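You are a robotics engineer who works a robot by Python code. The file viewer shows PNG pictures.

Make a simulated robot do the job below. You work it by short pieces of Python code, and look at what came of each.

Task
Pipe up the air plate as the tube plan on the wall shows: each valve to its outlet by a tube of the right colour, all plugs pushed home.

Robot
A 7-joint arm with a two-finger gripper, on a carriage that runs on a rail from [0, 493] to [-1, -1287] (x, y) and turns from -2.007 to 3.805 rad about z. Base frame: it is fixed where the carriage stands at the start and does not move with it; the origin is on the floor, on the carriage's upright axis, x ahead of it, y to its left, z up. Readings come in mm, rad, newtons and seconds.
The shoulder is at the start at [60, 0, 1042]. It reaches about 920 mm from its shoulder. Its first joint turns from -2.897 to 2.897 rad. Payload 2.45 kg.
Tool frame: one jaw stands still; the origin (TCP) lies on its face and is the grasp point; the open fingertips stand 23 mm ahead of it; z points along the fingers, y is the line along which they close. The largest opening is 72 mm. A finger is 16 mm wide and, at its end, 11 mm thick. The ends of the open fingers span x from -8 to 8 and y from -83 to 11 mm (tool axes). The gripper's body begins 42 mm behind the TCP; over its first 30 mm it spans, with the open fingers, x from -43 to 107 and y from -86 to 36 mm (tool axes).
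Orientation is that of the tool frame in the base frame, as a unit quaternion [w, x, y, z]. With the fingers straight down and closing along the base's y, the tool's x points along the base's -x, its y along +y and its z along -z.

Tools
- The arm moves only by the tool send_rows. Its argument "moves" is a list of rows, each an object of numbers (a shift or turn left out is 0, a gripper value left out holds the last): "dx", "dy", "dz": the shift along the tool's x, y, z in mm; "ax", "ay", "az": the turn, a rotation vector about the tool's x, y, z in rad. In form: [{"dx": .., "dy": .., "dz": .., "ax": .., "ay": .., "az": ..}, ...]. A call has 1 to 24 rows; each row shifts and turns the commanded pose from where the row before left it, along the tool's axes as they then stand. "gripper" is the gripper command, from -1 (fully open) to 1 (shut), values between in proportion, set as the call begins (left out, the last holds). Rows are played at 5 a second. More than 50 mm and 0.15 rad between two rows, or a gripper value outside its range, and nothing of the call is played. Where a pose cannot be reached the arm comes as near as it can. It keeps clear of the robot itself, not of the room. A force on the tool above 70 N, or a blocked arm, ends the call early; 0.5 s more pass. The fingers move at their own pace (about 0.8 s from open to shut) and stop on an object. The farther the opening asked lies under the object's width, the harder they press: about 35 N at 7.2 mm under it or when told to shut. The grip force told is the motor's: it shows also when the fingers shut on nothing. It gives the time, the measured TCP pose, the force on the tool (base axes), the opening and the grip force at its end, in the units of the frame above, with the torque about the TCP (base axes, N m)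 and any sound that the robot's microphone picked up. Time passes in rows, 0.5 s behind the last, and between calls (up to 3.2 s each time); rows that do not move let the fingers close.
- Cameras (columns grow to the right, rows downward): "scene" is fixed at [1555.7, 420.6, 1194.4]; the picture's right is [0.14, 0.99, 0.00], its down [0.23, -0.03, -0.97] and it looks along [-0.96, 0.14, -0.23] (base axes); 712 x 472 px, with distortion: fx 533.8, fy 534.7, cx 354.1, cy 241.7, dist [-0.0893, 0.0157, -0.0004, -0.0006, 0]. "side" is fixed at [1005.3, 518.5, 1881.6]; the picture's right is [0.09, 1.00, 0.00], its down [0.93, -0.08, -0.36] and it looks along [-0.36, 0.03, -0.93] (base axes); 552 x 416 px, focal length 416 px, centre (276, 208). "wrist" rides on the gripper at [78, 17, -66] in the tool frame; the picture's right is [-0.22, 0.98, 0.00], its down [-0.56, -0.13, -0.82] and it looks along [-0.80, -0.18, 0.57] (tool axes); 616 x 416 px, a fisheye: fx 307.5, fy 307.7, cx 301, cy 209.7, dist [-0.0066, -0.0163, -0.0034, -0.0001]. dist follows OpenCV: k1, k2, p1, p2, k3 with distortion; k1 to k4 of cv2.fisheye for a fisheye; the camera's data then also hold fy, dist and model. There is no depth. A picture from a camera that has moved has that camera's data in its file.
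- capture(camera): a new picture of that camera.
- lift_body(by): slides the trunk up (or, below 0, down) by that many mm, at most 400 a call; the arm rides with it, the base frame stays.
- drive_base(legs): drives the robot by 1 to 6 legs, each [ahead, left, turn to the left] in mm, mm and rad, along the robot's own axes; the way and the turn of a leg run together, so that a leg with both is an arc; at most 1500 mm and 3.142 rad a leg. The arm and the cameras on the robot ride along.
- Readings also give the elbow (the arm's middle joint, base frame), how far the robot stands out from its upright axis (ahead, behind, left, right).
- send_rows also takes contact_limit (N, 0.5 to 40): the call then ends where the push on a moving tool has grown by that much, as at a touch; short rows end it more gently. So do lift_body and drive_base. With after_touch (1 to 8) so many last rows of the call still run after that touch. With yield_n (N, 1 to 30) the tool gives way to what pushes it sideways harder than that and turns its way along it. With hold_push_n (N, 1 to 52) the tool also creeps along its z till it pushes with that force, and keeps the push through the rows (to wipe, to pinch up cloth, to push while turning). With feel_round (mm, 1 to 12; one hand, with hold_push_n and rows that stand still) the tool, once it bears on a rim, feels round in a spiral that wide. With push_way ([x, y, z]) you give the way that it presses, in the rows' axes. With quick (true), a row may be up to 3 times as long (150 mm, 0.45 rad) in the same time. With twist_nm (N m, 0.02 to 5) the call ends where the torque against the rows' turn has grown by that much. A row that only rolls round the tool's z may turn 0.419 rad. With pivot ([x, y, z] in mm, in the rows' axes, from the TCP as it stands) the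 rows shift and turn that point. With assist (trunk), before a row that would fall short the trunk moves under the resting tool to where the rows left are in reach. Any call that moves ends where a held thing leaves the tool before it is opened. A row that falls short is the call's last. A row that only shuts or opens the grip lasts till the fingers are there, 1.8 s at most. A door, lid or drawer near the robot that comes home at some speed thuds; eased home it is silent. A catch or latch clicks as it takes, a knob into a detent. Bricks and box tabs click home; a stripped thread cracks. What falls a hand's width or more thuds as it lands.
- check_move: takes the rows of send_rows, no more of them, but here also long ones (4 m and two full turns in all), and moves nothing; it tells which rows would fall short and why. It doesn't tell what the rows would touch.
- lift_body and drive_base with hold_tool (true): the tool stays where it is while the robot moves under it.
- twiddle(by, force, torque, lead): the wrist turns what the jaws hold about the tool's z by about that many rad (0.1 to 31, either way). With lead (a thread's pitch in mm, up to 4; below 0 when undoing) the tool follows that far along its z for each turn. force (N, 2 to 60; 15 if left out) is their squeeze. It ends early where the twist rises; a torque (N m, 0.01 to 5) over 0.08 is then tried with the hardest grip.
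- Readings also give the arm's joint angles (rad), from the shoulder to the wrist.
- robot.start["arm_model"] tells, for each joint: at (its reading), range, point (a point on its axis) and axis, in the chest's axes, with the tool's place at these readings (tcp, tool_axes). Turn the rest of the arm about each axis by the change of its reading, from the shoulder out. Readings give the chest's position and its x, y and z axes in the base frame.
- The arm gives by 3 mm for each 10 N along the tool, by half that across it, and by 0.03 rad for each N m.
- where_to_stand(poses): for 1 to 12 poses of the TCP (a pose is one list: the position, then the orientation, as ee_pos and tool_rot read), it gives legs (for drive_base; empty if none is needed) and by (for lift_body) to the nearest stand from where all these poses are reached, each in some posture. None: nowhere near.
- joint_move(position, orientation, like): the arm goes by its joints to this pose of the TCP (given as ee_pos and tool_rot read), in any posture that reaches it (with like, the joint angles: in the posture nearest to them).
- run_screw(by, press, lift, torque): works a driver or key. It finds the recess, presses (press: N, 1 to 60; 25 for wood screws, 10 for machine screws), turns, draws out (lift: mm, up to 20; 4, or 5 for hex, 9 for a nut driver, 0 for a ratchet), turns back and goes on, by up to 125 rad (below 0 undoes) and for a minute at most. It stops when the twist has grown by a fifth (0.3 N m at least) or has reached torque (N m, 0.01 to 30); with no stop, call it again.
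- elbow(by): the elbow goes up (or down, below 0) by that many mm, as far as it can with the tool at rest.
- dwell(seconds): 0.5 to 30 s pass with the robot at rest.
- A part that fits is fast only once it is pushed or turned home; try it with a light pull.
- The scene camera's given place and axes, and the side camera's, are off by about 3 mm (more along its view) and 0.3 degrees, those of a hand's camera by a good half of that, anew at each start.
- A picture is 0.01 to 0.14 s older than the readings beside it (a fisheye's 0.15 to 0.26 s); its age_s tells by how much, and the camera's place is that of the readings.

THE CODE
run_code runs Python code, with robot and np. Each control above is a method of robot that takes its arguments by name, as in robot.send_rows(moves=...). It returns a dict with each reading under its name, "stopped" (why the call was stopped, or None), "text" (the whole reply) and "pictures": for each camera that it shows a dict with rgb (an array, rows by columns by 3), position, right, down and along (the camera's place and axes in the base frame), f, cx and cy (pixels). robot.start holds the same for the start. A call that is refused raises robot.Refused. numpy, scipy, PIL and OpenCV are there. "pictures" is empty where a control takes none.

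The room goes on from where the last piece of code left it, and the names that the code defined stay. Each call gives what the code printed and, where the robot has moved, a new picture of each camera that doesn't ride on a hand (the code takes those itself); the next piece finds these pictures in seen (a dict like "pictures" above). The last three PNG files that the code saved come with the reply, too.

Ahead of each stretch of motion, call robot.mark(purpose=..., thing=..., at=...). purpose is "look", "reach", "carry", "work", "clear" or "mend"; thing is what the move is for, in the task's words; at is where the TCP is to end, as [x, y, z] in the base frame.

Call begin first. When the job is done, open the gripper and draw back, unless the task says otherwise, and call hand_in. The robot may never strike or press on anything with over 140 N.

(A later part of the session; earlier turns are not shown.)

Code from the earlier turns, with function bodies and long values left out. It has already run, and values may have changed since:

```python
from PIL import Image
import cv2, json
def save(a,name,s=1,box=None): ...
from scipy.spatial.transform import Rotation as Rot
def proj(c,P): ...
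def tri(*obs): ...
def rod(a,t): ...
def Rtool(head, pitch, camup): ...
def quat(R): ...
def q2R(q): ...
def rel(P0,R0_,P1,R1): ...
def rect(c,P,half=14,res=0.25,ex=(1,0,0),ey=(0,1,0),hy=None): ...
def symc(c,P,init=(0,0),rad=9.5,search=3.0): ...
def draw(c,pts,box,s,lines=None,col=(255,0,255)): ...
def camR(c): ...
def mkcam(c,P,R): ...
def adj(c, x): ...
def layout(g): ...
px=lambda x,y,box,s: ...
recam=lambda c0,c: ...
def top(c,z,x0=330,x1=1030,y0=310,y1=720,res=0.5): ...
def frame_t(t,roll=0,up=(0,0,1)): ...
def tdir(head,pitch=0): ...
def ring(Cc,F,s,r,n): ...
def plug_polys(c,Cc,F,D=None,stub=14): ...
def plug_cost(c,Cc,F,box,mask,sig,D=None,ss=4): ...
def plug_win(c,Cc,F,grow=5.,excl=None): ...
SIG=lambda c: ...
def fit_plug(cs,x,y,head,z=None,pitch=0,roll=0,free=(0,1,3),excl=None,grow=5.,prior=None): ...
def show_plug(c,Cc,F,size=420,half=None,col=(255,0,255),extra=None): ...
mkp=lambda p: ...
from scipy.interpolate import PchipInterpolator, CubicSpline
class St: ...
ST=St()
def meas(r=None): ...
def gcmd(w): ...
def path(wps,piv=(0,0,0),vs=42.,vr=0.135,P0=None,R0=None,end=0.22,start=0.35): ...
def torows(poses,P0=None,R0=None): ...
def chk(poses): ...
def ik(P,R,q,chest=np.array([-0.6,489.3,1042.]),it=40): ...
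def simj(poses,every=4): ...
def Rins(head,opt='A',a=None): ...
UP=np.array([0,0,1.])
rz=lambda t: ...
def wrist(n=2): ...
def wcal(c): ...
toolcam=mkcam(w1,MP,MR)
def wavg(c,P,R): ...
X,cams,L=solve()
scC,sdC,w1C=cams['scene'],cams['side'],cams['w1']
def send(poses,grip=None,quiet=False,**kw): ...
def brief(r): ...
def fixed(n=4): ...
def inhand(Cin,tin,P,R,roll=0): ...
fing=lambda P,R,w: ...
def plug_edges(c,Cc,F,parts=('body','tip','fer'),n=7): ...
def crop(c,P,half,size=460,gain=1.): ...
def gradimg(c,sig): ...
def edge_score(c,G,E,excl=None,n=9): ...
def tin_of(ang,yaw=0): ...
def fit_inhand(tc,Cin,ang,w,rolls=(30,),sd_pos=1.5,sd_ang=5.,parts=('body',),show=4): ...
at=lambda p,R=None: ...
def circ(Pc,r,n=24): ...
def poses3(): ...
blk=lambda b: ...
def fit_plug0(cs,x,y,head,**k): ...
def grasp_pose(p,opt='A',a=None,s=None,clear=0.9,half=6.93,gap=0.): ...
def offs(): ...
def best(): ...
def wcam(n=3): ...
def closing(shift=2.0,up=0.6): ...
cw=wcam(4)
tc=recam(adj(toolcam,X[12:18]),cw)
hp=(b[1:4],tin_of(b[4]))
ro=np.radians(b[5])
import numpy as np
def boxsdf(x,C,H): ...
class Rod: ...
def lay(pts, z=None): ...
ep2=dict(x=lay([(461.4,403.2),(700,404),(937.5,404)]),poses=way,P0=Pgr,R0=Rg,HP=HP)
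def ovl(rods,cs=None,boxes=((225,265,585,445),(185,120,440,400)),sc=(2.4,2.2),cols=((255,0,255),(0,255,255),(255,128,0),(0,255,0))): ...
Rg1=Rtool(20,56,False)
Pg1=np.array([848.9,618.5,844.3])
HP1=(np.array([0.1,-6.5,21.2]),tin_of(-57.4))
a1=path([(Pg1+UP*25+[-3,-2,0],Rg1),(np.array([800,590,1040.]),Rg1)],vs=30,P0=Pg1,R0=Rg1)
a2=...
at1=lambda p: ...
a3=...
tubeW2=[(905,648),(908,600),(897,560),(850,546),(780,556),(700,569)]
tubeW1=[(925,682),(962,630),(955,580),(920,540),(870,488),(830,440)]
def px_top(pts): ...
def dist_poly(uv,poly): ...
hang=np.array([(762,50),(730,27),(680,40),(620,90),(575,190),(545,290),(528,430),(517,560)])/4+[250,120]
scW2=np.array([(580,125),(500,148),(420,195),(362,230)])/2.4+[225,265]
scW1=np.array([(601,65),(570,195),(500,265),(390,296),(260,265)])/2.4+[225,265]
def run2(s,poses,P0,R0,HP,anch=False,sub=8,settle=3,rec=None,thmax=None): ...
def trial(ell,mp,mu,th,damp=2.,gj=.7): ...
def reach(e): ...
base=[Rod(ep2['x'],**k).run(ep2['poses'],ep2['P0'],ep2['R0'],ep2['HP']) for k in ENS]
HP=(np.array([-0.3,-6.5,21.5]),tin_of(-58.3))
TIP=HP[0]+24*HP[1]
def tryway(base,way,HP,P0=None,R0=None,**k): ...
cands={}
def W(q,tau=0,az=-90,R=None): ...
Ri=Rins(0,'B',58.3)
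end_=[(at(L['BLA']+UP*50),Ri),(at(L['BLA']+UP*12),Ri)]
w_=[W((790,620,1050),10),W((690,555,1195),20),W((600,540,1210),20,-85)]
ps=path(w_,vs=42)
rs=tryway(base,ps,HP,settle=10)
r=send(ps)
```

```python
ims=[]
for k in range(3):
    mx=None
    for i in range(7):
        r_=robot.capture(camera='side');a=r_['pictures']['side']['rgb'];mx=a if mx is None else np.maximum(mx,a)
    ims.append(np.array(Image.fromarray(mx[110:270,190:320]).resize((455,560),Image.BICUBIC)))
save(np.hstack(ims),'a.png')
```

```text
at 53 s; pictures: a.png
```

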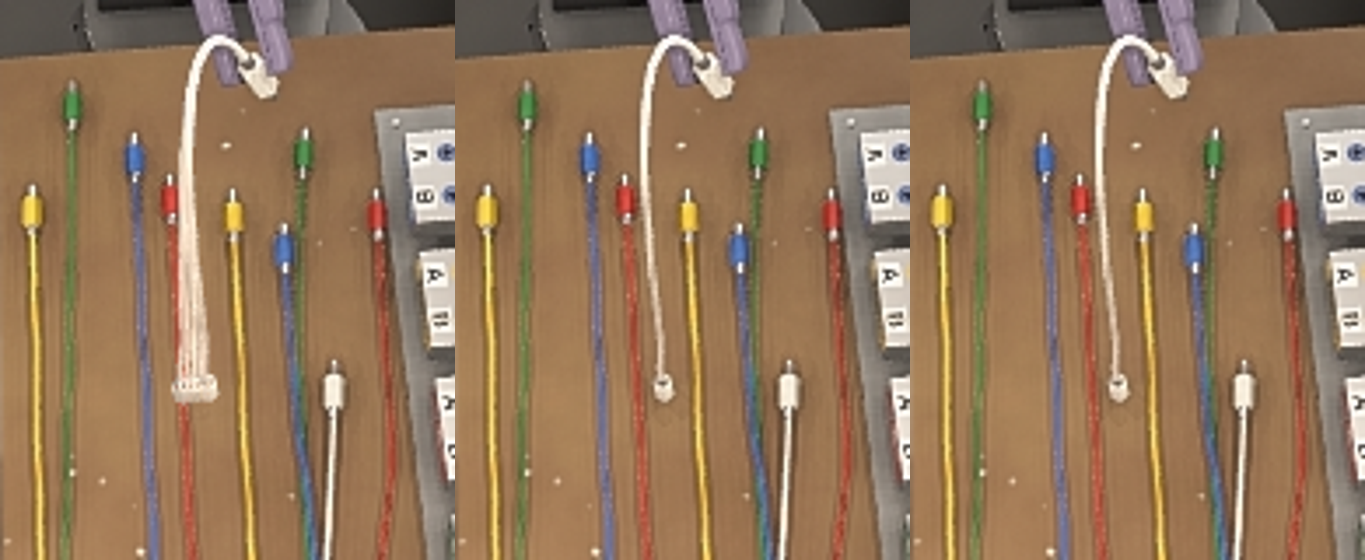

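```python
s1,s2=fixed(3);ps_h=ps
P_h0,R_h0=ep2['poses'][-1]
o=[]
for ell,mp in [(90,400),(90,800),(100,800),(100,1400)]:
    x=base[0].x;rd=Rod(x,ell,mp,.4,1.,3.).run(ps_h,P_h0,R_h0,HP,settle=15);o.append(rd.x);print(ell,mp,rd.end())
save(ovl(o,boxes=((280,50,400,330),(215,110,300,240)),sc=(3.2,6.5)),'a.png')
```

```text
90 400 [672.1 470.9 837.4   4.   78.7]
90 800 [701.8 459.9 836.4 -13.1  71.1]
100 800 [677.7 472.3 837.    2.6  78.9]
100 1400 [703.2 459.  835.8 -14.7  72.1]
at 53 s; pictures: a.png
```

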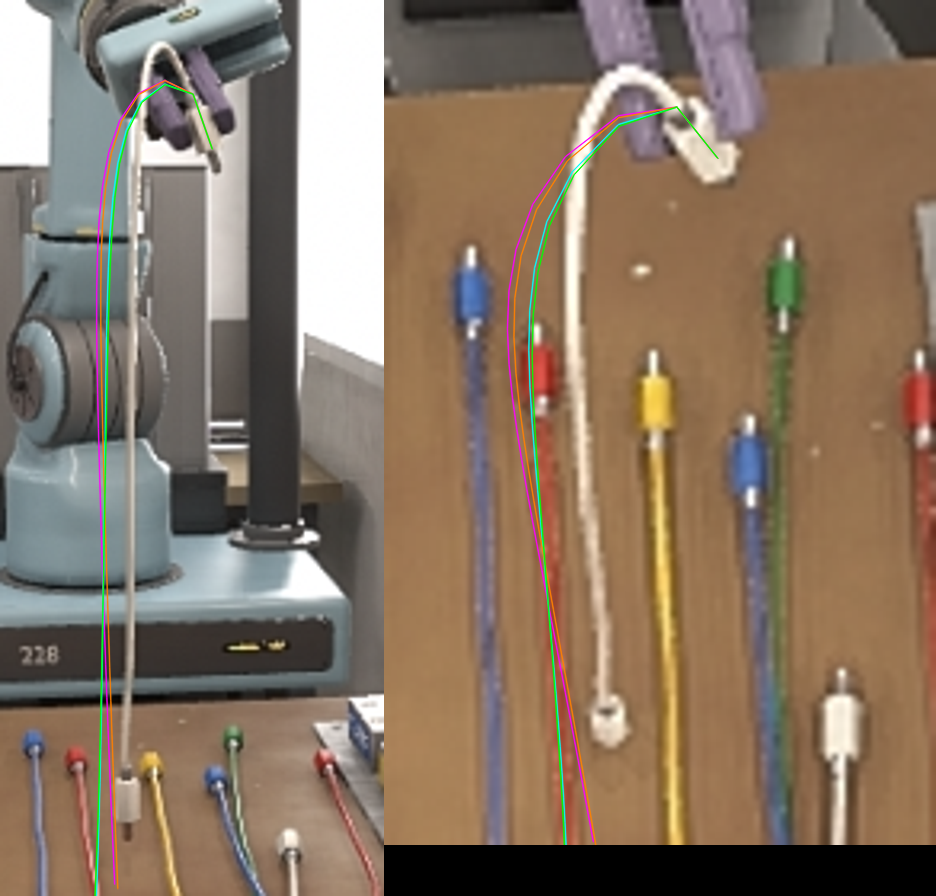

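```python
print('hanging plug',tri((s1,280+127/3.2,50+800/3.2),(s2,215+608/6.5,110+722/6.5)))
LP=50.;NS=22;LT=477-2*38.
def lay(pts):
    p=np.array(pts,float)
    if p.shape[1]==2: p=np.c_[p,np.full(len(p),822.3)];p[[0,-1],2]=826
    u=np.r_[0,np.cumsum(np.linalg.norm(np.diff(p,axis=0),axis=1))];f=CubicSpline(u,p,bc_type='natural')
    uu=np.linspace(0,u[-1],300);q=f(uu);sl=np.r_[0,np.cumsum(np.linalg.norm(np.diff(q,axis=0),axis=1))]
    sn=np.r_[-12,38+np.arange(NS+1)*LT/NS,489]*sl[-1]/477
    return f(np.interp(sn,np.r_[-50,sl,sl[-1]+50],np.r_[-50,uu,uu[-1]+50]))
_init=Rod.__init__
def init2(s,x,ell=100.,mp=200.,mu=.7,gj=.7,damp=2.):
    _init(s,x,ell,mp,mu,gj,damp);s.m[[0,-1]]+=mp*.11;s.m[[1,-2]]+=-mp*.11+20;s.r[[1,-2]]=5.
Rod.__init__=init2
import inspect
def run2(s,poses,P0,R0,HP,anch=False,sub=8,settle=3,rec=None,thmax=None):
    C,t=HP;s.nohand=np.arange(s.n)<2;P,R=P0,R0
    thmax=thmax or (s.thfix if anch else s.thfree)
    def retarget(th):
        e=np.diff(s.x,axis=0);tt=e/np.linalg.norm(e,axis=1)[:,None];u=R_[:,1]-(R_[:,1]@tt[0])*tt[0]
        for i in range(len(tt)-1): u=u-(u@tt[i+1])/(1+tt[i]@tt[i+1])*(tt[i]+tt[i+1])
        s.tw=[R_[:,1],u*np.cos(th)+np.cross(tt[-1],u)*np.sin(th)];s.th=th
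    R_=R;retarget(s.th)
    fe={s.n-1:s.x[-1].copy(),s.n-2:s.x[-2].copy()} if anch else {}
    for P1,R1 in list(poses)+[poses[-1]]*settle:
        rv=Rot.from_matrix(R.T@R1).as_rotvec()
        for k in range(1,sub+1):
            Pk=P+(P1-P)*k/sub;R_=R@Rot.from_rotvec(rv*k/sub).as_matrix();s.hand=(Pk,R_);s.tw[0]=R_[:,1]
            s.step({0:Pk+R_@(C+12*t),1:Pk+R_@(C-38*t),**fe},0.2/sub)
            lim=thmax
            if not anch:
                zz=s.x[-2:,2]-826;lim=thmax*(1 if zz.max()<4 else .3 if zz.min()<1 else 0)
            retarget(np.clip(s.th,-lim,lim))
        P,R=P1,R1
        if rec is not None: rec.append(s.x.copy())
    return s
Rod.run=run2
xW2=lay([(862.5,616),(780,592),(680,577),(580,568),(490,548),(395,526)]);ep2['x']=lay([(461.4,403.2),(700,404),(937.5,404)])
hs=np.array([(180,60),(162,44),(146,75),(137,150),(132,400),(128,700)])/3.2+[280,50]
def trial(ell,mp,mu,th,damp=1.,gj=1.):
    Rod.thfree=th
    r1=Rod(xW2,ell,mp,mu,gj,damp).run(a1,Pg1,Rg1,HP1).run(a2,*a1[-1],HP1);e1=r1.end();h=dist_poly(hang,proj(scC,r1.x)).mean()*1.6
    r1.run(a3,*a2[-1],HP1);r2=Rod(ep2['x'],ell,mp,mu,gj,damp).run(ep2['poses'],ep2['P0'],ep2['R0'],ep2['HP'])
    d=[h,dist_poly(px_top(tubeW2),proj(sdC,r1.x)).mean()*2.5,dist_poly(scW2,proj(scC,r1.x)).mean()*1.4,dist_poly(px_top(tubeW1),proj(sdC,r2.x)).mean()*2.5,dist_poly(scW1,proj(scC,r2.x)).mean()*1.4]
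    e2=r2.end();r2.damp=5;r2.run(ps_h,P_h0,R_h0,HP,settle=12);d.append(dist_poly(hs,proj(scC,r2.x)).mean()*1.8)
    print(ell,mp,mu,th,e1,r1.end()[[0,1,3]],e2[[0,1,3]],r2.end()[:3],np.array(d));return r1,r2
for a in [(75,400,.3,3),(75,800,.3,3),(90,800,.3,3),(90,1600,.3,3),(90,1600,.15,3),(110,2500,.3,3)]: r1,r2=trial(*a)
```

```text
hanging plug (array([655.4, 557.3, 874. ]), [76.69, 76.69])
75 400 0.3 3 [ 567.7  544.9  830.  -155.4   24. ] [ 580.5  550.  -158.7] [810.5 416.4 -77. ] [605.2 480.9 847.1] [11.5 41.8 14.1 47.9 18.   6.4]
75 800 0.3 3 [ 544.4  544.7  829.5 -154.    24.9] [ 566.6  552.9 -159.9] [817.8 413.  -38.6] [614.9 498.3 837.7] [14.3 50.8 15.6 76.3 33.6  5.3]
90 800 0.3 3 [ 558.1  541.2  831.9 -154.1   38.3] [ 569.8  544.5 -163.8] [ 834.   418.2 -101.5] [605.5 476.6 851.4] [ 6.3 47.9 24.7 13.3  4.6  8.7]
90 1600 0.3 3 [ 539.7  543.8  829.9 -154.    34.9] [ 558.7  550.3 -162. ] [833.4 416.9 -64.7] [612.  496.3 837.7] [11.2 57.8 26.3 40.6 19.6  5. ]
90 1600 0.15 3 [ 566.4  542.6  828.4 -153.5   28.7] [ 579.7  547.1 -163.5] [ 826.3  416.9 -126.2] [607.8 493.5 837.7] [ 8.1 40.5 23.3  8.8 10.   4.4]
110 2500 0.3 3 [ 548.5  543.2  830.  -153.6   43.6] [ 559.2  545.9 -163.7] [ 846.5  417.9 -118.5] [604.7 485.7 842.5] [ 7.8 62.2 40.6 15.5 12.9  3.9]
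at 53 s; pictures: none, as the robot has not moved
```

```python
print('hanging plug',tri((s1,280+127/3.2,50+800/3.2),(s2,215+(608-384)/6.5,110+722/6.5)))
for a in [(90,1200,.1,3),(85,1000,.12,3,.7,1.5),(95,1600,.08,3,.7,1.5)]: r1,r2=trial(*a)
ENS=[dict(ell=90,mp=1200,mu=.1,gj=1.3,damp=.7),dict(ell=88,mp=1100,mu=.2,gj=1.,damp=.7),dict(ell=95,mp=1500,mu=.35,gj=.8,damp=.7)];Rod.thfree=3.
def hangstate(P,R,HP,az,k):
    C,t=HP;a=P+R@(C+12*t);b=P+R@(C-38*t);d=np.array([np.cos(np.radians(az)),np.sin(np.radians(az)),0]);e=-R@t
    c=b+e*8+d*14;m=b+d*34-UP*15;q=lay([P+R@C,b,c,m,m+d*4-UP*60,m+d*5-UP*200,m+d*5-UP*378]);q[0]=a;q[1]=b
    rd=Rod(q,**k);dm=rd.damp;rd.damp=8;rd.run([(P,R)],P,R,HP,settle=10);rd.damp=dm;return rd
base=[hangstate(ST.P,ST.R,HP,-85,k) for k in ENS];print([b.end() for b in base])
for nm,w_ in dict(a=[W((615,535,1165),20,-85),W((680,550,1095),15,-85),W((790,600,1010),5),W((850,660,945))],
                  b=[W((610,535,1165),20,-85),W((680,550,1100),15,-80),W((800,600,1020),8,-70),W((860,660,950))],
                  c=[W((620,530,1165),20,-85),W((710,545,1090),15,-80),W((820,600,1010),8,-70),W((865,660,945))],
                  d=[W((600,530,1165),20,-85),W((690,545,1080),15,-80),W((810,605,1000),8,-70),W((865,660,940))]).items():
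    cands[nm]=path(w_+end_,vs=34);print(nm,end=' ');rs=tryway(base,cands[nm],HP)
    cands[nm+'_r']=rs;cands[nm+'_w']=w_
save(ovl([cands[k+'_r'][1].x for k in 'abcd']),'a.png')
```

```text
hanging plug (array([637.2, 482.5, 860.3]), [0.28, 0.28])
90 1200 0.1 3 [ 592.3  538.3  829.1 -155.3   28.7] [ 599.7  538.4 -176.2] [ 816.   414.8 -139.6] [604.7 485.9 842.4] [ 3.7 30.5 20.2 16.  13.2  3.9]
85 1000 0.12 3 [ 590.6  541.2  829.  -158.4   25.5] [ 599.   543.8 -169.4] [ 816.4  414.9 -136.7] [604.6 487.2 841.2] [ 4.9 24.7 14.7 13.2 11.8  3.8]
95 1600 0.08 3 [ 606.4  537.7  828.5 -159.2   29.7] [ 614.3  537.8 -179.4] [ 814.7  414.2 -142.9] [604.5 488.  840.5] [ 2.3 25.6 20.9 19.3 14.5  3.8]
[array([604.7, 485.9, 842.4, -85. ,  90. ]), array([604.7, 486. , 842.3, -85. ,  90. ]), array([604.7, 486.2, 842. , -85. ,  90. ])]
a 17 rows; 617 489 z824 h-165 p0 r708/672 | 617 487 z824 h-170 p0 r710/673 | 617 486 z823 h-180 p0 r713/673
b 17 rows; 618 489 z824 h-165 p0 r708/672 | 617 488 z824 h-169 p0 r710/673 | 617 486 z823 h-177 p0 r712/673
c 18 rows; 618 488 z824 h-165 p0 r709/673 | 617 487 z824 h-170 p0 r710/673 | 617 486 z823 h-177 p0 r713/673
d 18 rows; 618 489 z824 h-164 p0 r708/672 | 617 487 z824 h-170 p0 r710/673 | 617 486 z823 h-177 p0 r712/673
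at 53 s; pictures: a.png
```

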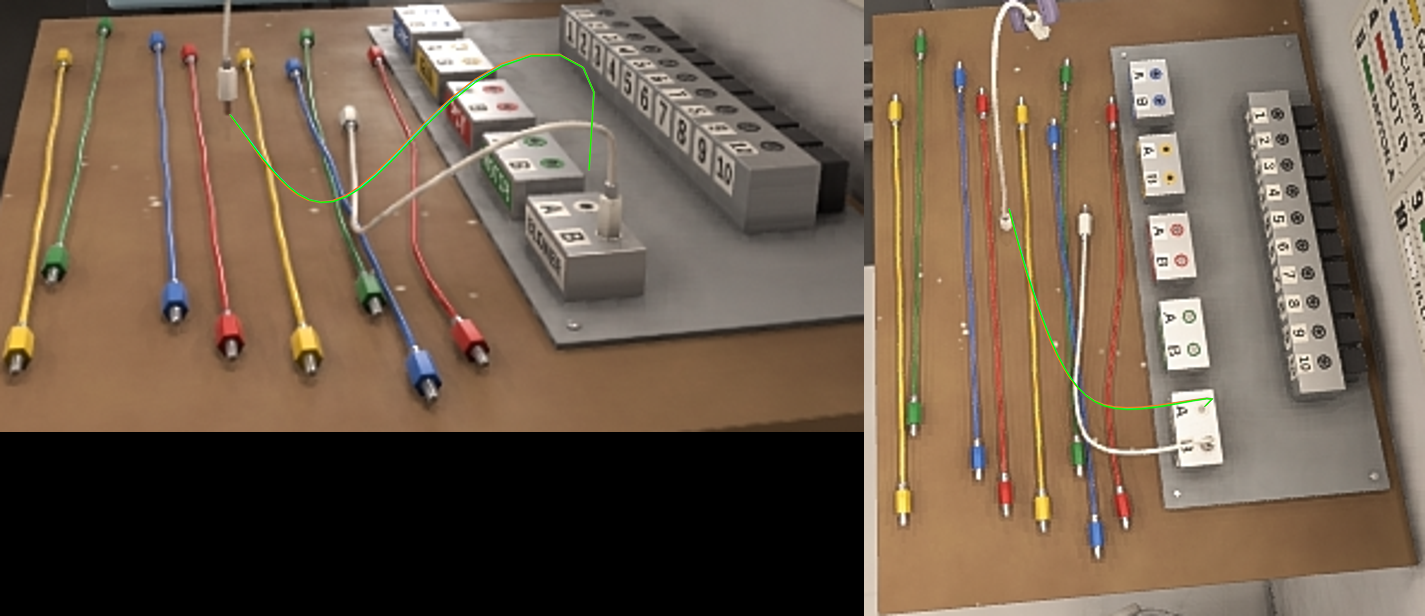

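```python
w_=[W((588,538,1178),20,-85),W((670,548,1095),15,-85),W((790,600,1010),5),W((850,660,945))]
ps=path(w_+end_,vs=34);print(chk(ps))
robot.mark(purpose='carry',thing='white tube, first plug to BLOWER A',at=[float(v) for v in ps[-1][0]])
r=send(ps);print(r['joint angles'],r['elbow'])
def check_hover(n,ang,HP0=None,rolls=(30,),parts=('body',)):
    global cw,tc,s1,s2,hp,ro
    cw=wcam(4);tc=recam(adj(toolcam,X[12:18]),cw);s1,s2=fixed(6)
    res=fit_inhand(tc,(HP0 or HP)[0],ang,ST.r['gripper_width'],rolls=rolls,parts=parts,show=2)
    b=res[0];hp=(b[1:4],tin_of(b[4]));ro=np.radians(b[5]);P,R=best()
    ex=[circ(L[n],8),circ(L[n],3.5)]
    a=np.hstack([show_plug(s1,*inhand(*hp,P,R,ro),400,26,extra=ex),show_plug(cw,*inhand(*hp,P,R,ro),400,52,extra=ex),top(s2,826,380,1020,320,720,1.0)[:400]])
    save(a,'a.png');print('off',offs().mean(0),'tip-socket',P+R@(hp[0]+24*hp[1])-L[n],'axis',(R@hp[1])[:2]*57.3)
check_hover('BLA',-58.3)
```

```text
every row is in reach
t 57.1 P [852.9 676.8 903.1] err [-0.   0.   0.1] [ 4. -5. -3.] F [-0.3, -0.3, 0.1] T [0.0, 0.02, -0.04] w 13.2 34.9 | 
[-0.553, 1.236, -0.604, 1.086, -0.684, -0.086, -1.768] [406.2, 677.6, 1145.1]
[[-459.5   -1.1   -6.5   22.1  -58.8   34.     0.2    1. ]
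 [-459.3   -1.    -6.5   22.1  -58.7   34.3    0.1    0.9]]
off [-0.   0.5 -0.9] tip-socket [ 0.1  0.4 10.5] axis [-0.2  0.2]
at 57 s; pictures: scene, side, a.png
```

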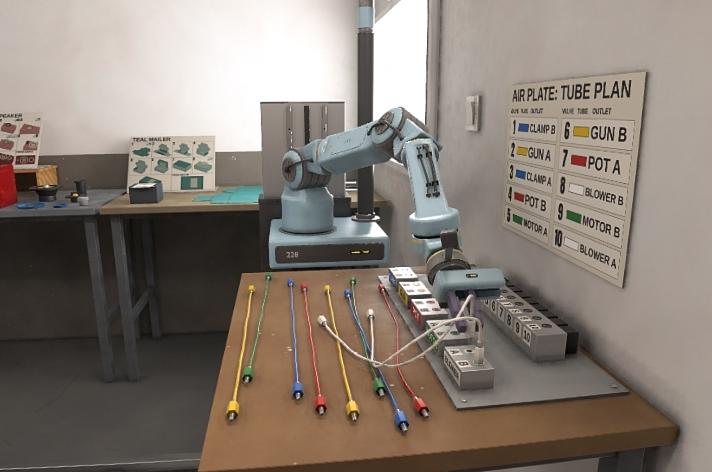

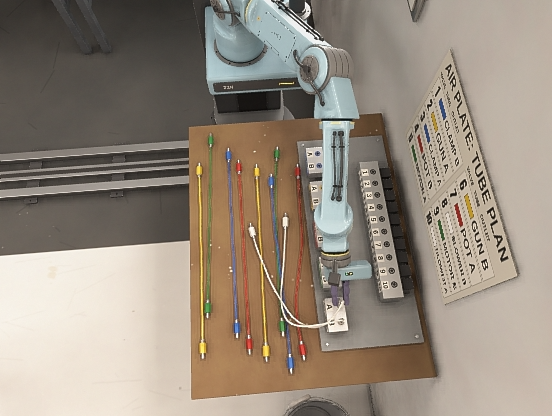

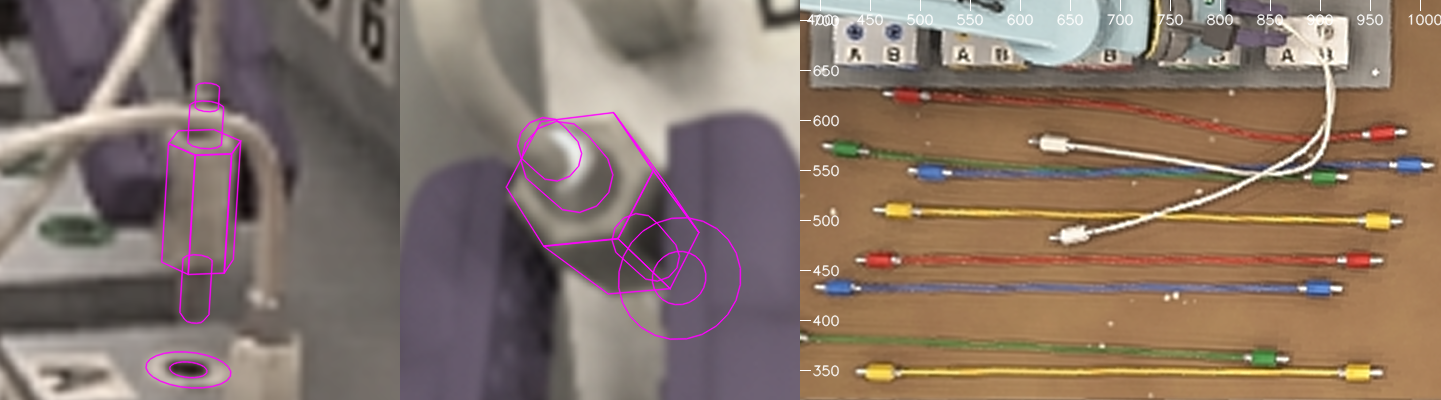

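```python
SEAT={}
def insert(n,thing,bias=(-0.4,0),use_hp=True):
    global aimP,HP,TIP,Ri
    if use_hp: HP=hp
    TIP=HP[0]+24*HP[1];P,R=best();off=P-ST.P
    # stand the plug upright
    ax=np.cross(R@HP[1],-UP);Ri=Rot.from_rotvec(ax).as_matrix()@ST.R if np.linalg.norm(ax)>0.012 else ST.R
    Rt=Ri@ST.R.T@R
    aimP=L[n]+[bias[0],bias[1],0]-Rt@TIP-off
    robot.mark(purpose='work',thing=thing,at=[float(v) for v in aimP-UP*12.5])
    r=send([(aimP+UP*h,Ri) for h in (6,3,.5,-2,-4.5)],contact_limit=6)
    if r['stopped']: print('met something at',(ST.P-aimP)[2]);return False
    return press(n)
def press(n,depth=-18):
    r=send([(aimP+UP*h,Ri) for h in np.linspace((ST.P-aimP)[2],depth,7)[1:]],contact_limit=24)
    snap='snap' in r['text'];z1=(meas()[0]-aimP)[2];f1=r['wrist_force']
    if not snap: print('NO SNAP, depth',z1);return False
    r=send([(aimP+UP*h,Ri) for h in (-13,-9.5,-9.5,-9.5)]);z2=(meas()[0]-aimP)[2]
    print('seated at %.1f, under pull %.1f'%(z1,z2));SEAT[n]=(z1,z2,f1,r['wrist_force']);return True
ok=insert('BLA','white tube plug into BLOWER A')
```

```text
t 58.7 P [852.7 675.9 891.6] err [ 0.3 -0.4  0. ] [ 2. -2. -3.] F [0.5, 0.9, 0.0] T [0.01, -0.01, -0.01] w 13.2 35.1 | stopped in row 5: the force on the tool changed by as much as was asked; the commanded pose now lies on the row's line, as far along as the tool got
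met something at -0.9065178533547851
at 59 s; pictures: scene, side
```

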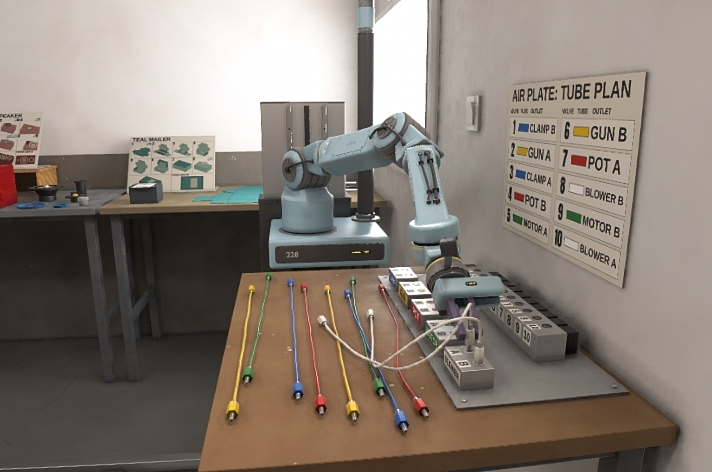

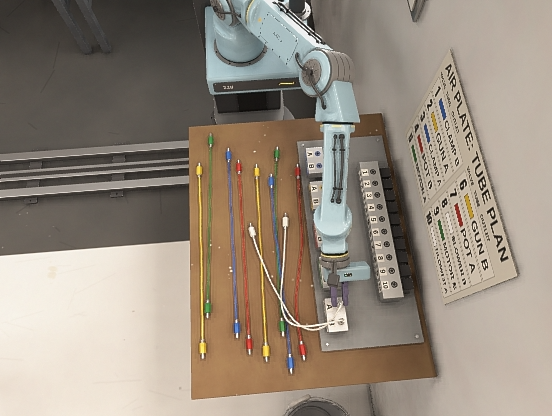

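```python
n='BLA'
cw=wcam(6);tc=recam(adj(toolcam,X[12:18]),cw);s1,s2=fixed(8);P,R=best();print(offs(),P+R@TIP-L[n])
res=fit_inhand(tc,HP[0],-58.8,13.2,show=2)
ex=[circ(L[n],8),circ(L[n],3.5),circ(L['BLB'],8)]
a=np.hstack([crop(s1,L[n]+UP*6,14,500,1.3)[0],show_plug(s1,*inhand(*HP,P,R,ro),500,20,extra=ex),show_plug(cw,*inhand(*HP,P,R,ro),500,90,extra=ex+[np.vstack([np.linspace(a_,b_,8) for a_,b_ in zip(blk('BL')[:-1],blk('BL')[1:])])])])
save(a,'a.png')
```

```text
[[ 0.3 -0.4  0. ]
 [ 0.2  1.7 -3.7]
 [ 1.5  0.1 -1.1]] [ 0.  -0.1 -1.5]
[[-402.    -1.2   -6.6   22.6  -58.2   35.3    0.3    0.4]
 [-401.7   -1.    -6.5   22.3  -58.4   35.     0.1    0.1]]
at 59 s; pictures: a.png
```

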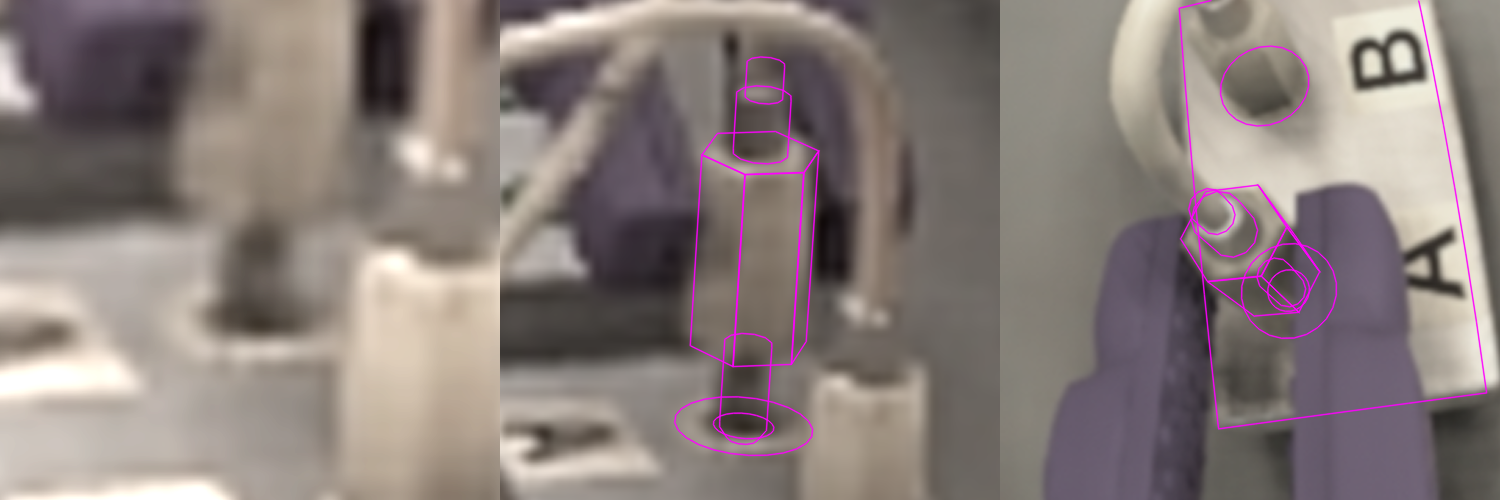

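```python
def feel(force=15,rad=3):
    Pb=meas()[0]
    r=robot.send_rows(moves=[dict(dx=0.)]*3,hold_push_n=force,feel_round=rad,push_way=[float(v) for v in ST.R.T@(-UP)])
    ST.r=r;ST.log.append({k:v for k,v in r.items() if k!='pictures'});brief(r);print('moved',meas()[0]-Pb,'depth',(meas()[0]-aimP));return r
r=feel()
cw=wcam(3);print(offs())
s1,s2=fixed(6);save(crop(s1,L[n]+UP*12,26,500,1.2)[0],'a.png')
```

```text
t 62.6 P [851.1 675.9 878.6] err [ -1.3  -0.4 -13. ] [  4. -37.   0.] F [-1.8, -0.3, 3.0] T [0.01, 0.08, 0.03] w 13.2 35.1 | mean force: [-2.12, 0.25, 6.88] / the tool went since the first touch: [-0.8, -0.1, -6.3] / heard: snap / stopped in row 3: it sank and bears again, or is held from two sides; the commanded pose is now the measured one
moved [ -1.6   0.  -13. ] depth [ -1.3  -0.4 -13.9]
[[ -1.3  -0.4 -13. ]
 [ -1.    1.3 -14.3]
 [  0.4   0.3 -13.2]]
at 63 s; pictures: scene, side, a.png
```

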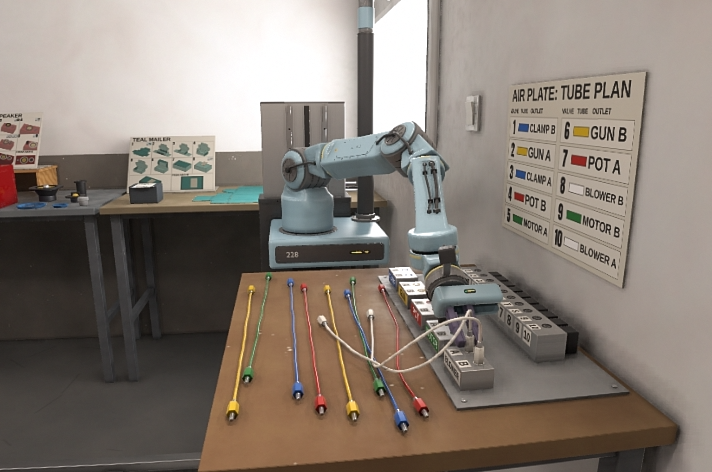

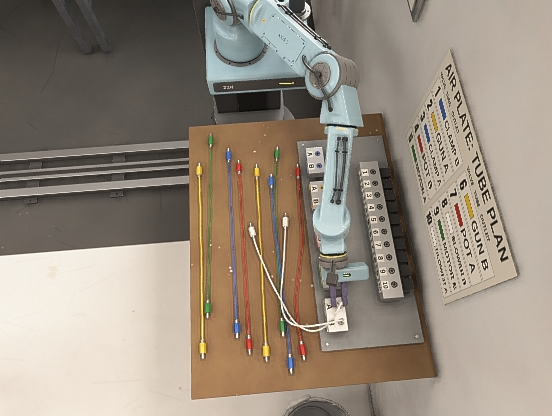

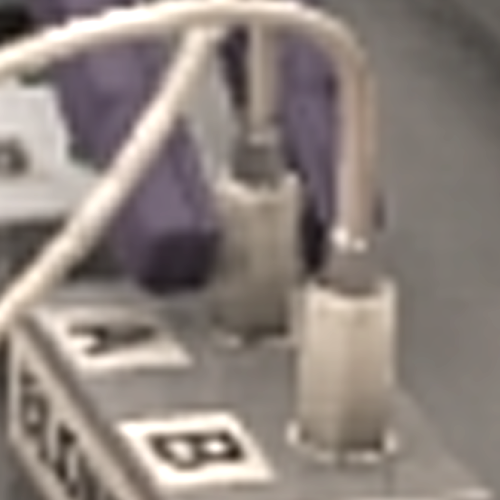

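```python
def resync():
    P,R=meas();wrist(1);ST.P=np.mean(poses3(),0);ST.R=R
resync();Ps=ST.P.copy();Ri=ST.R.copy()
r=send([(Ps+UP*h,Ri) for h in (2,3.2,3.2,3.2)]);SEAT['BLA']=('feel',r['wrist_force'])
s1,s2=fixed(6)
pF,e=fit_plug0([s1,s2],653,485,-170);print(pF,reach(pF))
def plugcaps(names):
    A=np.array([L[n] for n in names for k in(0,1)]);Bq=np.array([L[n]+UP*(22,50)[k] for n in names for k in(0,1)]);return A,Bq,np.array([(6.,2.)[k] for n in names for k in(0,1)])
def anchored(pts,n,k,others=()):
    # pts: from the loose plug's centre along the tube toward the socket (3D); relaxed with both ends held
    q=lay(list(pts)+[L[n]+UP*50,L[n]+UP*12]);q[-1]=L[n];q[-2]=L[n]+UP*50
    e=q[0]-q[1];e[2]=0;e/=np.linalg.norm(e);c=np.array(pts[0],float);q[0]=c+12*e;q[1]=c-38*e
    rd=Rod(q,**k);dm=rd.damp;rd.damp=10;mu=rd.mu;rd.mu=1.
    if others: rd.caps=plugcaps(others)
    for i in range(25): rd.step({0:q[0],1:q[1],rd.n-1:q[-1],rd.n-2:q[-2]})
    rd.damp=dm;rd.mu=mu;rd.v*=0;return rd
base=[anchored([pF[:3],(740,506,823),(820,537,826),(885,580,850),(905,640,900),(885,675,928)],'BLA',k,['BLB']) for k in ENS]
save(ovl([b.x for b in base]),'a.png')
```

```text
t 63.5 P [851.3 675.9 878.7] err [-0.5 -0.8 -2.6] [1. 5. 3.] F [-2.7, 0.6, -4.2] T [0.01, 0.22, 0.01] w 13.2 35.1 | mean force: [-2.31, 0.84, -4.36]
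[ 654.6  485.8  826.2 -169.2    0.     0. ] [747.  710.1]
at 64 s; pictures: scene, side, a.png
```

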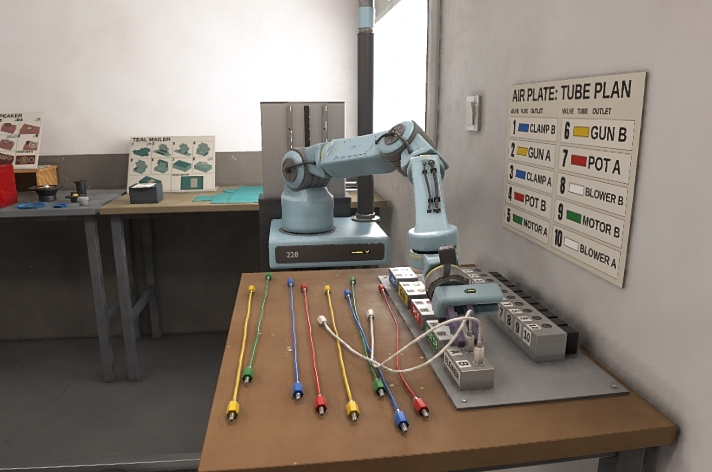

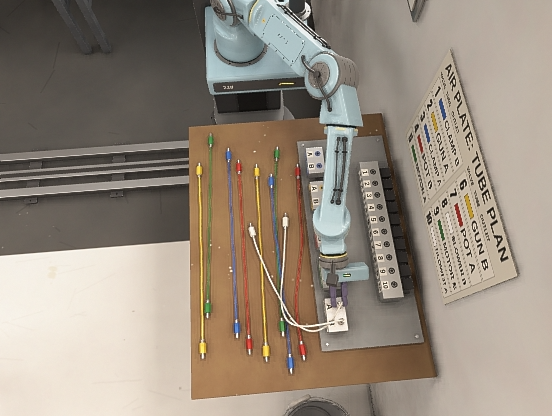

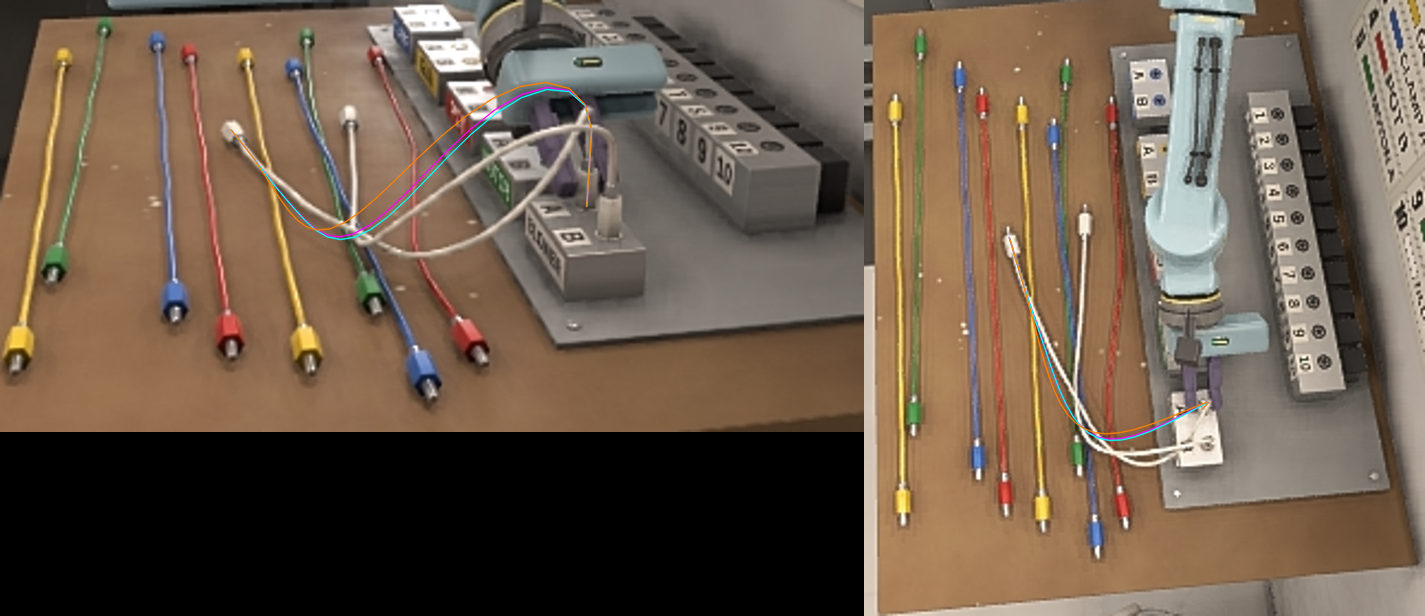

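```python
def leave(thing,w=23,back=45,up=8,dz=-3):
    """rows to let go and slide the fingers off the plug"""
    Pn=ST.P+UP*dz;Pr=Pn+ST.R[:,1]*2.0;R=ST.R
    return [(Pn,R),(Pn+R[:,1]*1.0,R),(Pr,R)],Pr-R[:,2]*back+UP*up
def go_next(old,new,wps,Pg,w=23,dz=-3,back=45,up=8,test=False,**k):
    rl,Pb=leave(old,w,back,up,dz)
    way=path([(Pb,ST.R)]+wps,P0=rl[-1][0],R0=ST.R,**{**dict(vs=46,vr=.145),**k})
    c=chk(rl+way);print(len(way),c)
    if test or 'every row' not in c: simj(way);return None
    robot.mark(purpose='clear',thing=old,at=[float(v) for v in Pb])
    send(rl,grip=gcmd(w),quiet=True)
    robot.mark(purpose='reach',thing=new,at=[float(v) for v in Pg])
    r=send(way);print(r['joint angles'],r['elbow']);return r
def look_plug(p0,opt,free=(0,1,3),**k):
    global cw,pp
    cw=wcam();pp,e=fit_plug([cw],p0[0],p0[1],p0[3],z=p0[2],pitch=p0[4],roll=p0[5],free=free,grow=k.pop('grow',4));print('plug',pp,round(e,2),'off',offs().mean(0))
    Pg,Rg=grasp_pose(pp,opt,gap=2.2,clear=.5,**k)
    fp=[Pg+np.array([[8,y0,23],[-8,y0,23],[-8,y1,23],[8,y1,23]])@Rg.T for y0,y1 in((0,10),(-ST.r['gripper_width'],-ST.r['gripper_width']-10))]
    save(np.hstack([show_plug(cw,*mkp(pp),440),show_plug(cw,*mkp(pp),440,110,extra=fp)]),'a.png');return Pg,Rg
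Pg,Rg=grasp_pose(pF,'B',gap=2.2)
r=go_next('white tube plug in BLOWER A','white tube, second plug for valve 10',[(np.array([760,590,965.]),Rtool(5,62,True)),(Pg+UP*40,Rg)],Pg)
Pg,Rg=look_plug(pF,'B')
```

```text
15 every row is in reach
t 68.8 P [670.5 477.5 882.8] err [ 2.  -1.6 -1.8] [7. 1. 7.] F [0.3, -0.4, -0.8] T [-0.01, -0.02, -0.06] w 22.3 0.0 | 
[-0.225, 1.34, -0.728, 0.726, -1.836, -2.248, 0.361] [458.4, 552.2, 1110.5]
plug [ 657.6  484.9  826.2 -169.4    0.     0. ] 0.79 off [ 1.7 -0.7 -1.5]
at 69 s; pictures: scene, side, a.png
```

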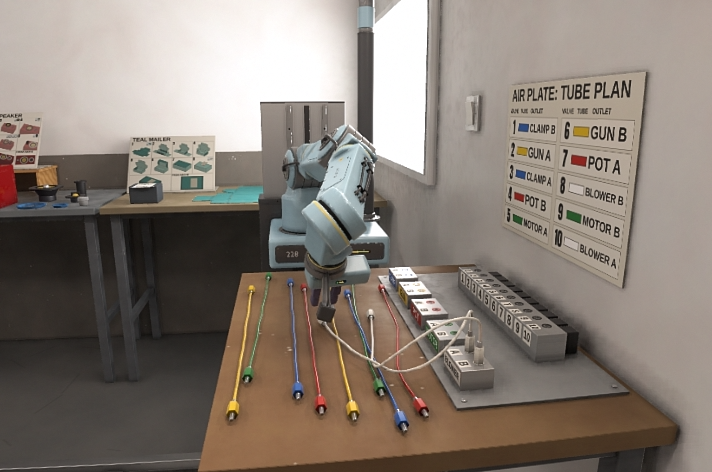

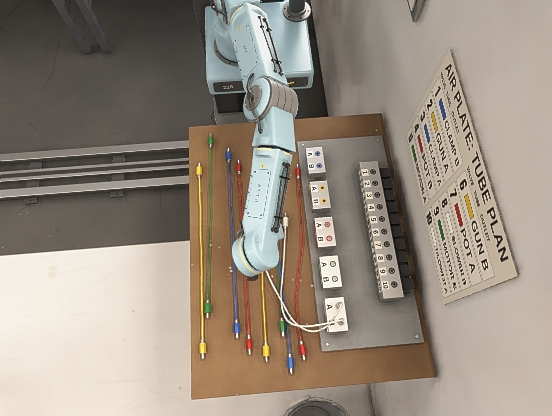

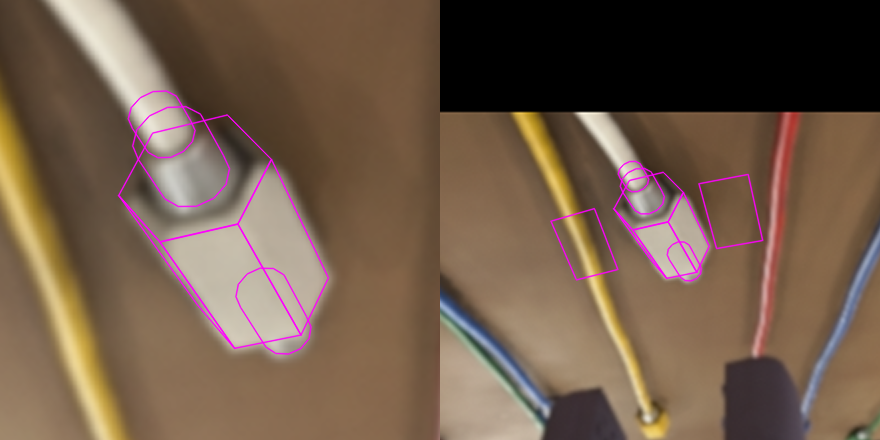

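```python
def descend(p,opt,w=None,gap=2.2,clear=.5,**k):
    global Pg,Rg
    off=best()[0]-ST.P;Pg,Rg=grasp_pose(p,opt,gap=gap,clear=clear,**k)
    eR=meas()[1]@ST.R.T
    r=send(path([(Pg-off,Rg)],vs=22,end=0.15),grip=None if w is None else gcmd(w))
    cw=wcam(2);P,R=best();print('corner z',min((P+R@[s_*8,0,23])[2] for s_ in(1,-1)))
    save(show_plug(cw,*mkp(p),520,90),'a.png');return r
pp[:2]+=tdir(pp[3])[:2]*2.2
r=descend(pp,'B',w=19)
```

```text
t 70.0 P [669.5 478.2 846.9] err [ 1.7 -0.   1.5] [7. 1. 1.] F [-0.7, 0.1, 4.0] T [0.11, 0.04, -0.04] w 19.6 0.7 | 
corner z 822.595406561124
at 70 s; pictures: scene, side, a.png
```

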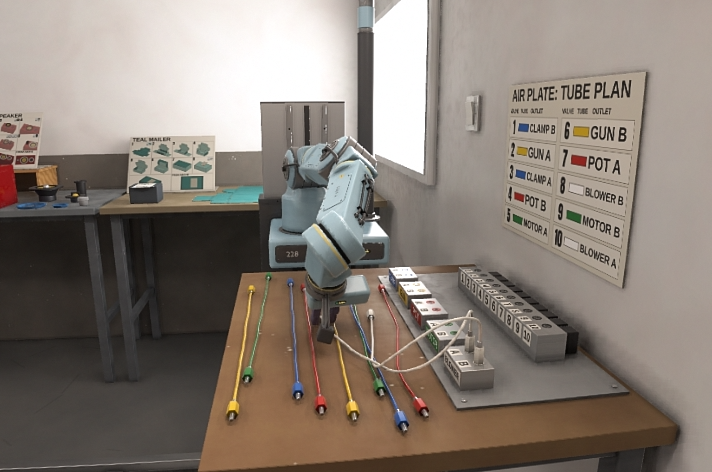

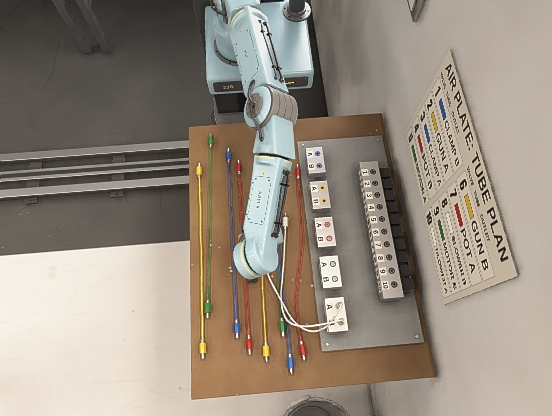

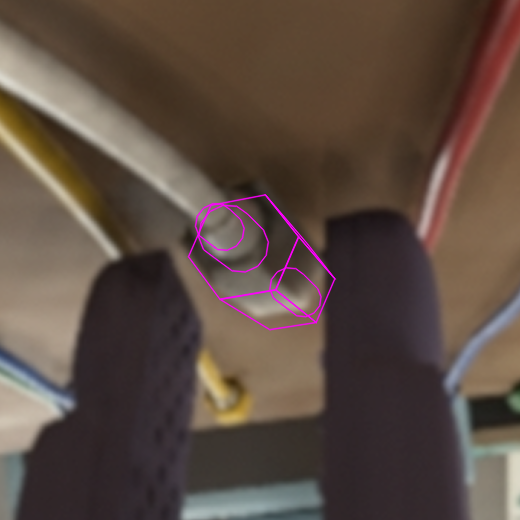

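```python
P,R=best();lat=R[:,1];lc=P+R@[8,0,23];print('lat',lat,'fixed corner',lc)
def track(c,x,y0,y1,z=822.3,col='y'):
    ys=np.arange(y0,y1,.1);uv=proj(c,np.c_[np.full(len(ys),x),ys,np.full(len(ys),z)]).astype(np.float32)
    v=cv2.remap(c['rgb'],uv[:,:1],uv[:,1:],cv2.INTER_LINEAR)[:,0].astype(float)
    s=(v[:,0]+v[:,1]-2*v[:,2]) if col=='y' else (v[:,0]-v[:,1])
    k=s>(s.max()+np.median(s))/2;return ys[k].mean(),np.ptp(ys[k])
for x in (640,650,660,670):
    yy=track(cw,x,495,520);rr=track(cw,x,450,475,col='r');print(x,np.array(yy),np.array(rr),'lat',round((np.array([x,yy[0],822])-lc)@lat,1),round((np.array([x,rr[0],822])-lc)@lat,1))
print('plug lat',(pp[:3]-lc)@lat)
```

```text
lat [ 0.2 -1.  -0. ] fixed corner [662.5 477.6 822.6]
640 [503.7   3. ] [459.4   2.1] lat -29.8 13.8
650 [503.5   3. ] [459.6   2.1] lat -27.7 15.4
660 [503.6   3.4] [460.3   2.3] lat -26.0 16.6
670 [503.4   3.2] [460.6   2.2] lat -23.9 18.1
plug lat -8.040720627415658
at 70 s; pictures: none, as the robot has not moved
```

```python
P0=ST.P.copy();Rq=ST.R
r=send([(P0+UP*3,Rq),(P0+UP*3+lat*2,Rq),(P0+UP*3+lat*3.6,Rq)],grip=gcmd(16),quiet=True)
r=send([(P0+lat*3.6+UP*h,Rq) for h in (1,-.5,-2,-3.2,-4.4)],contact_limit=3)
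cw=wcam(2);P,R=best();print('corner z',(P+R@[8,0,23])[2])
save(show_plug(cw,*inhand(np.array([-.3,-8,21.5]),tin_of(-56),P,R,np.radians(30)),520,90),'a.png')
```

```text
t 72.5 P [671.1 475.1 845.1] err [2.6 0.4 0. ] [3. 0. 3.] F [-0.5, -0.5, 0.0] T [0.01, 0.01, 0.01] w 15.7 0.2 | stopped in row 3: the force on the tool changed by as much as was asked; the commanded pose now lies on the row's line, as far along as the tool got
corner z 821.8775751156219
at 73 s; pictures: scene, side, a.png
```

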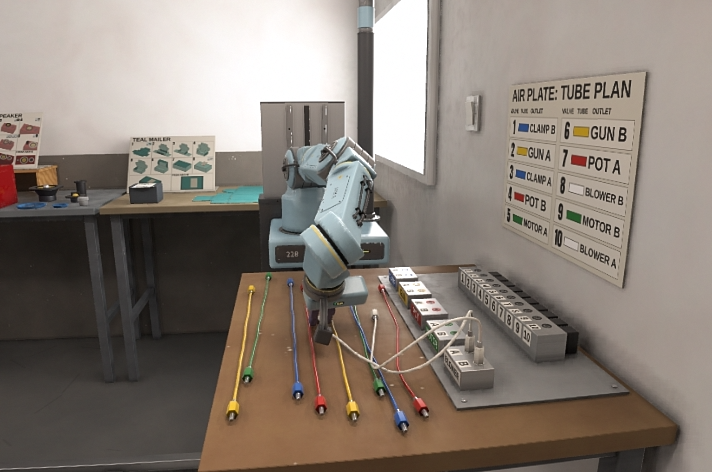

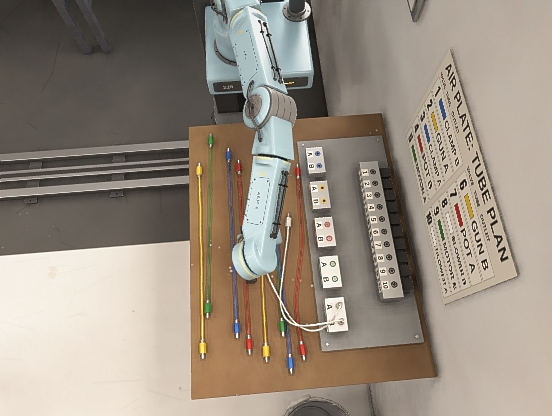

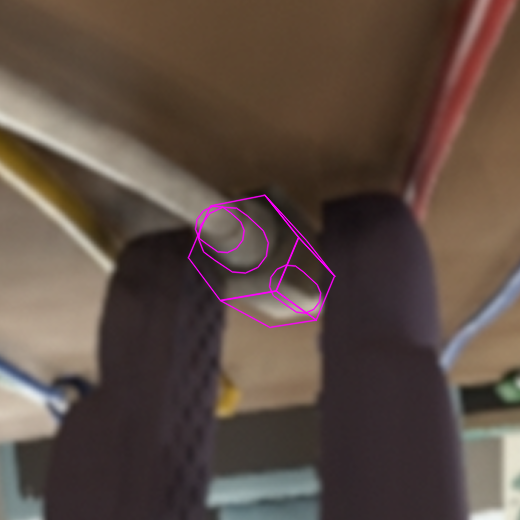

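```python
HP=(np.array([0.2,-6.6,22.2]),tin_of(-57));TIP=HP[0]+24*HP[1]
cl=closing(shift=0.3,up=0.0);Pgr=cl[0][0];Rg=ST.R
Cw=Pgr+Rg@HP[0]
base=[anchored([Cw,(740,506,823),(820,537,826),(885,580,850),(905,640,900),(885,675,928)],'BLA',k,['BLB']) for k in ENS]
Ri=Rins(20,'B',57);n='V10';end_=[(at(L[n]+UP*50),Ri),(at(L[n]+UP*12),Ri)]
Rmid=Rtool(12,80,True)
st_=[(Pgr+UP*35,Rg)]
for nm,w_ in dict(a=[(np.array([690,530,950.]),Rmid),W((770,680,960)),W((825,790,945))],
                  b=[(np.array([690,530,1010.]),Rmid),W((780,680,1080)),W((830,800,1030))],
                  c=[(np.array([690,530,980.]),Rmid),W((820,640,1050)),W((865,760,1030)),W((850,810,960))]).items():
    cands[nm]=path(st_+w_+end_,P0=Pgr,R0=Rg,vs=40);print(nm,len(cands[nm]),chk(cands[nm]))
    cands[nm+'_r']=[base[1].copy().run(cands[nm],Pgr,Rg,HP,anch=True,thmax=tm) for tm in (99,.3)];print([round(r_.th,2) for r_ in cands[nm+'_r']])
a=ovl([cands[k+'_r'][0].x for k in 'abc'],boxes=((340,240,660,445),(260,220,460,390)),sc=(2.2,2.65));b=ovl([cands[k+'_r'][1].x for k in 'abc'],boxes=((340,240,660,445),(260,220,460,390)),sc=(2.2,2.65))
save(np.vstack([a,b]),'a.png')
```

```text
a 21 every row is in reach
[np.float64(0.25), np.float64(0.05)]
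b 24 every row is in reach
[np.float64(0.22), np.float64(-0.28)]
c 24 every row is in reach
[np.float64(0.23), np.float64(-0.3)]
at 73 s; pictures: scene, side, a.png
```

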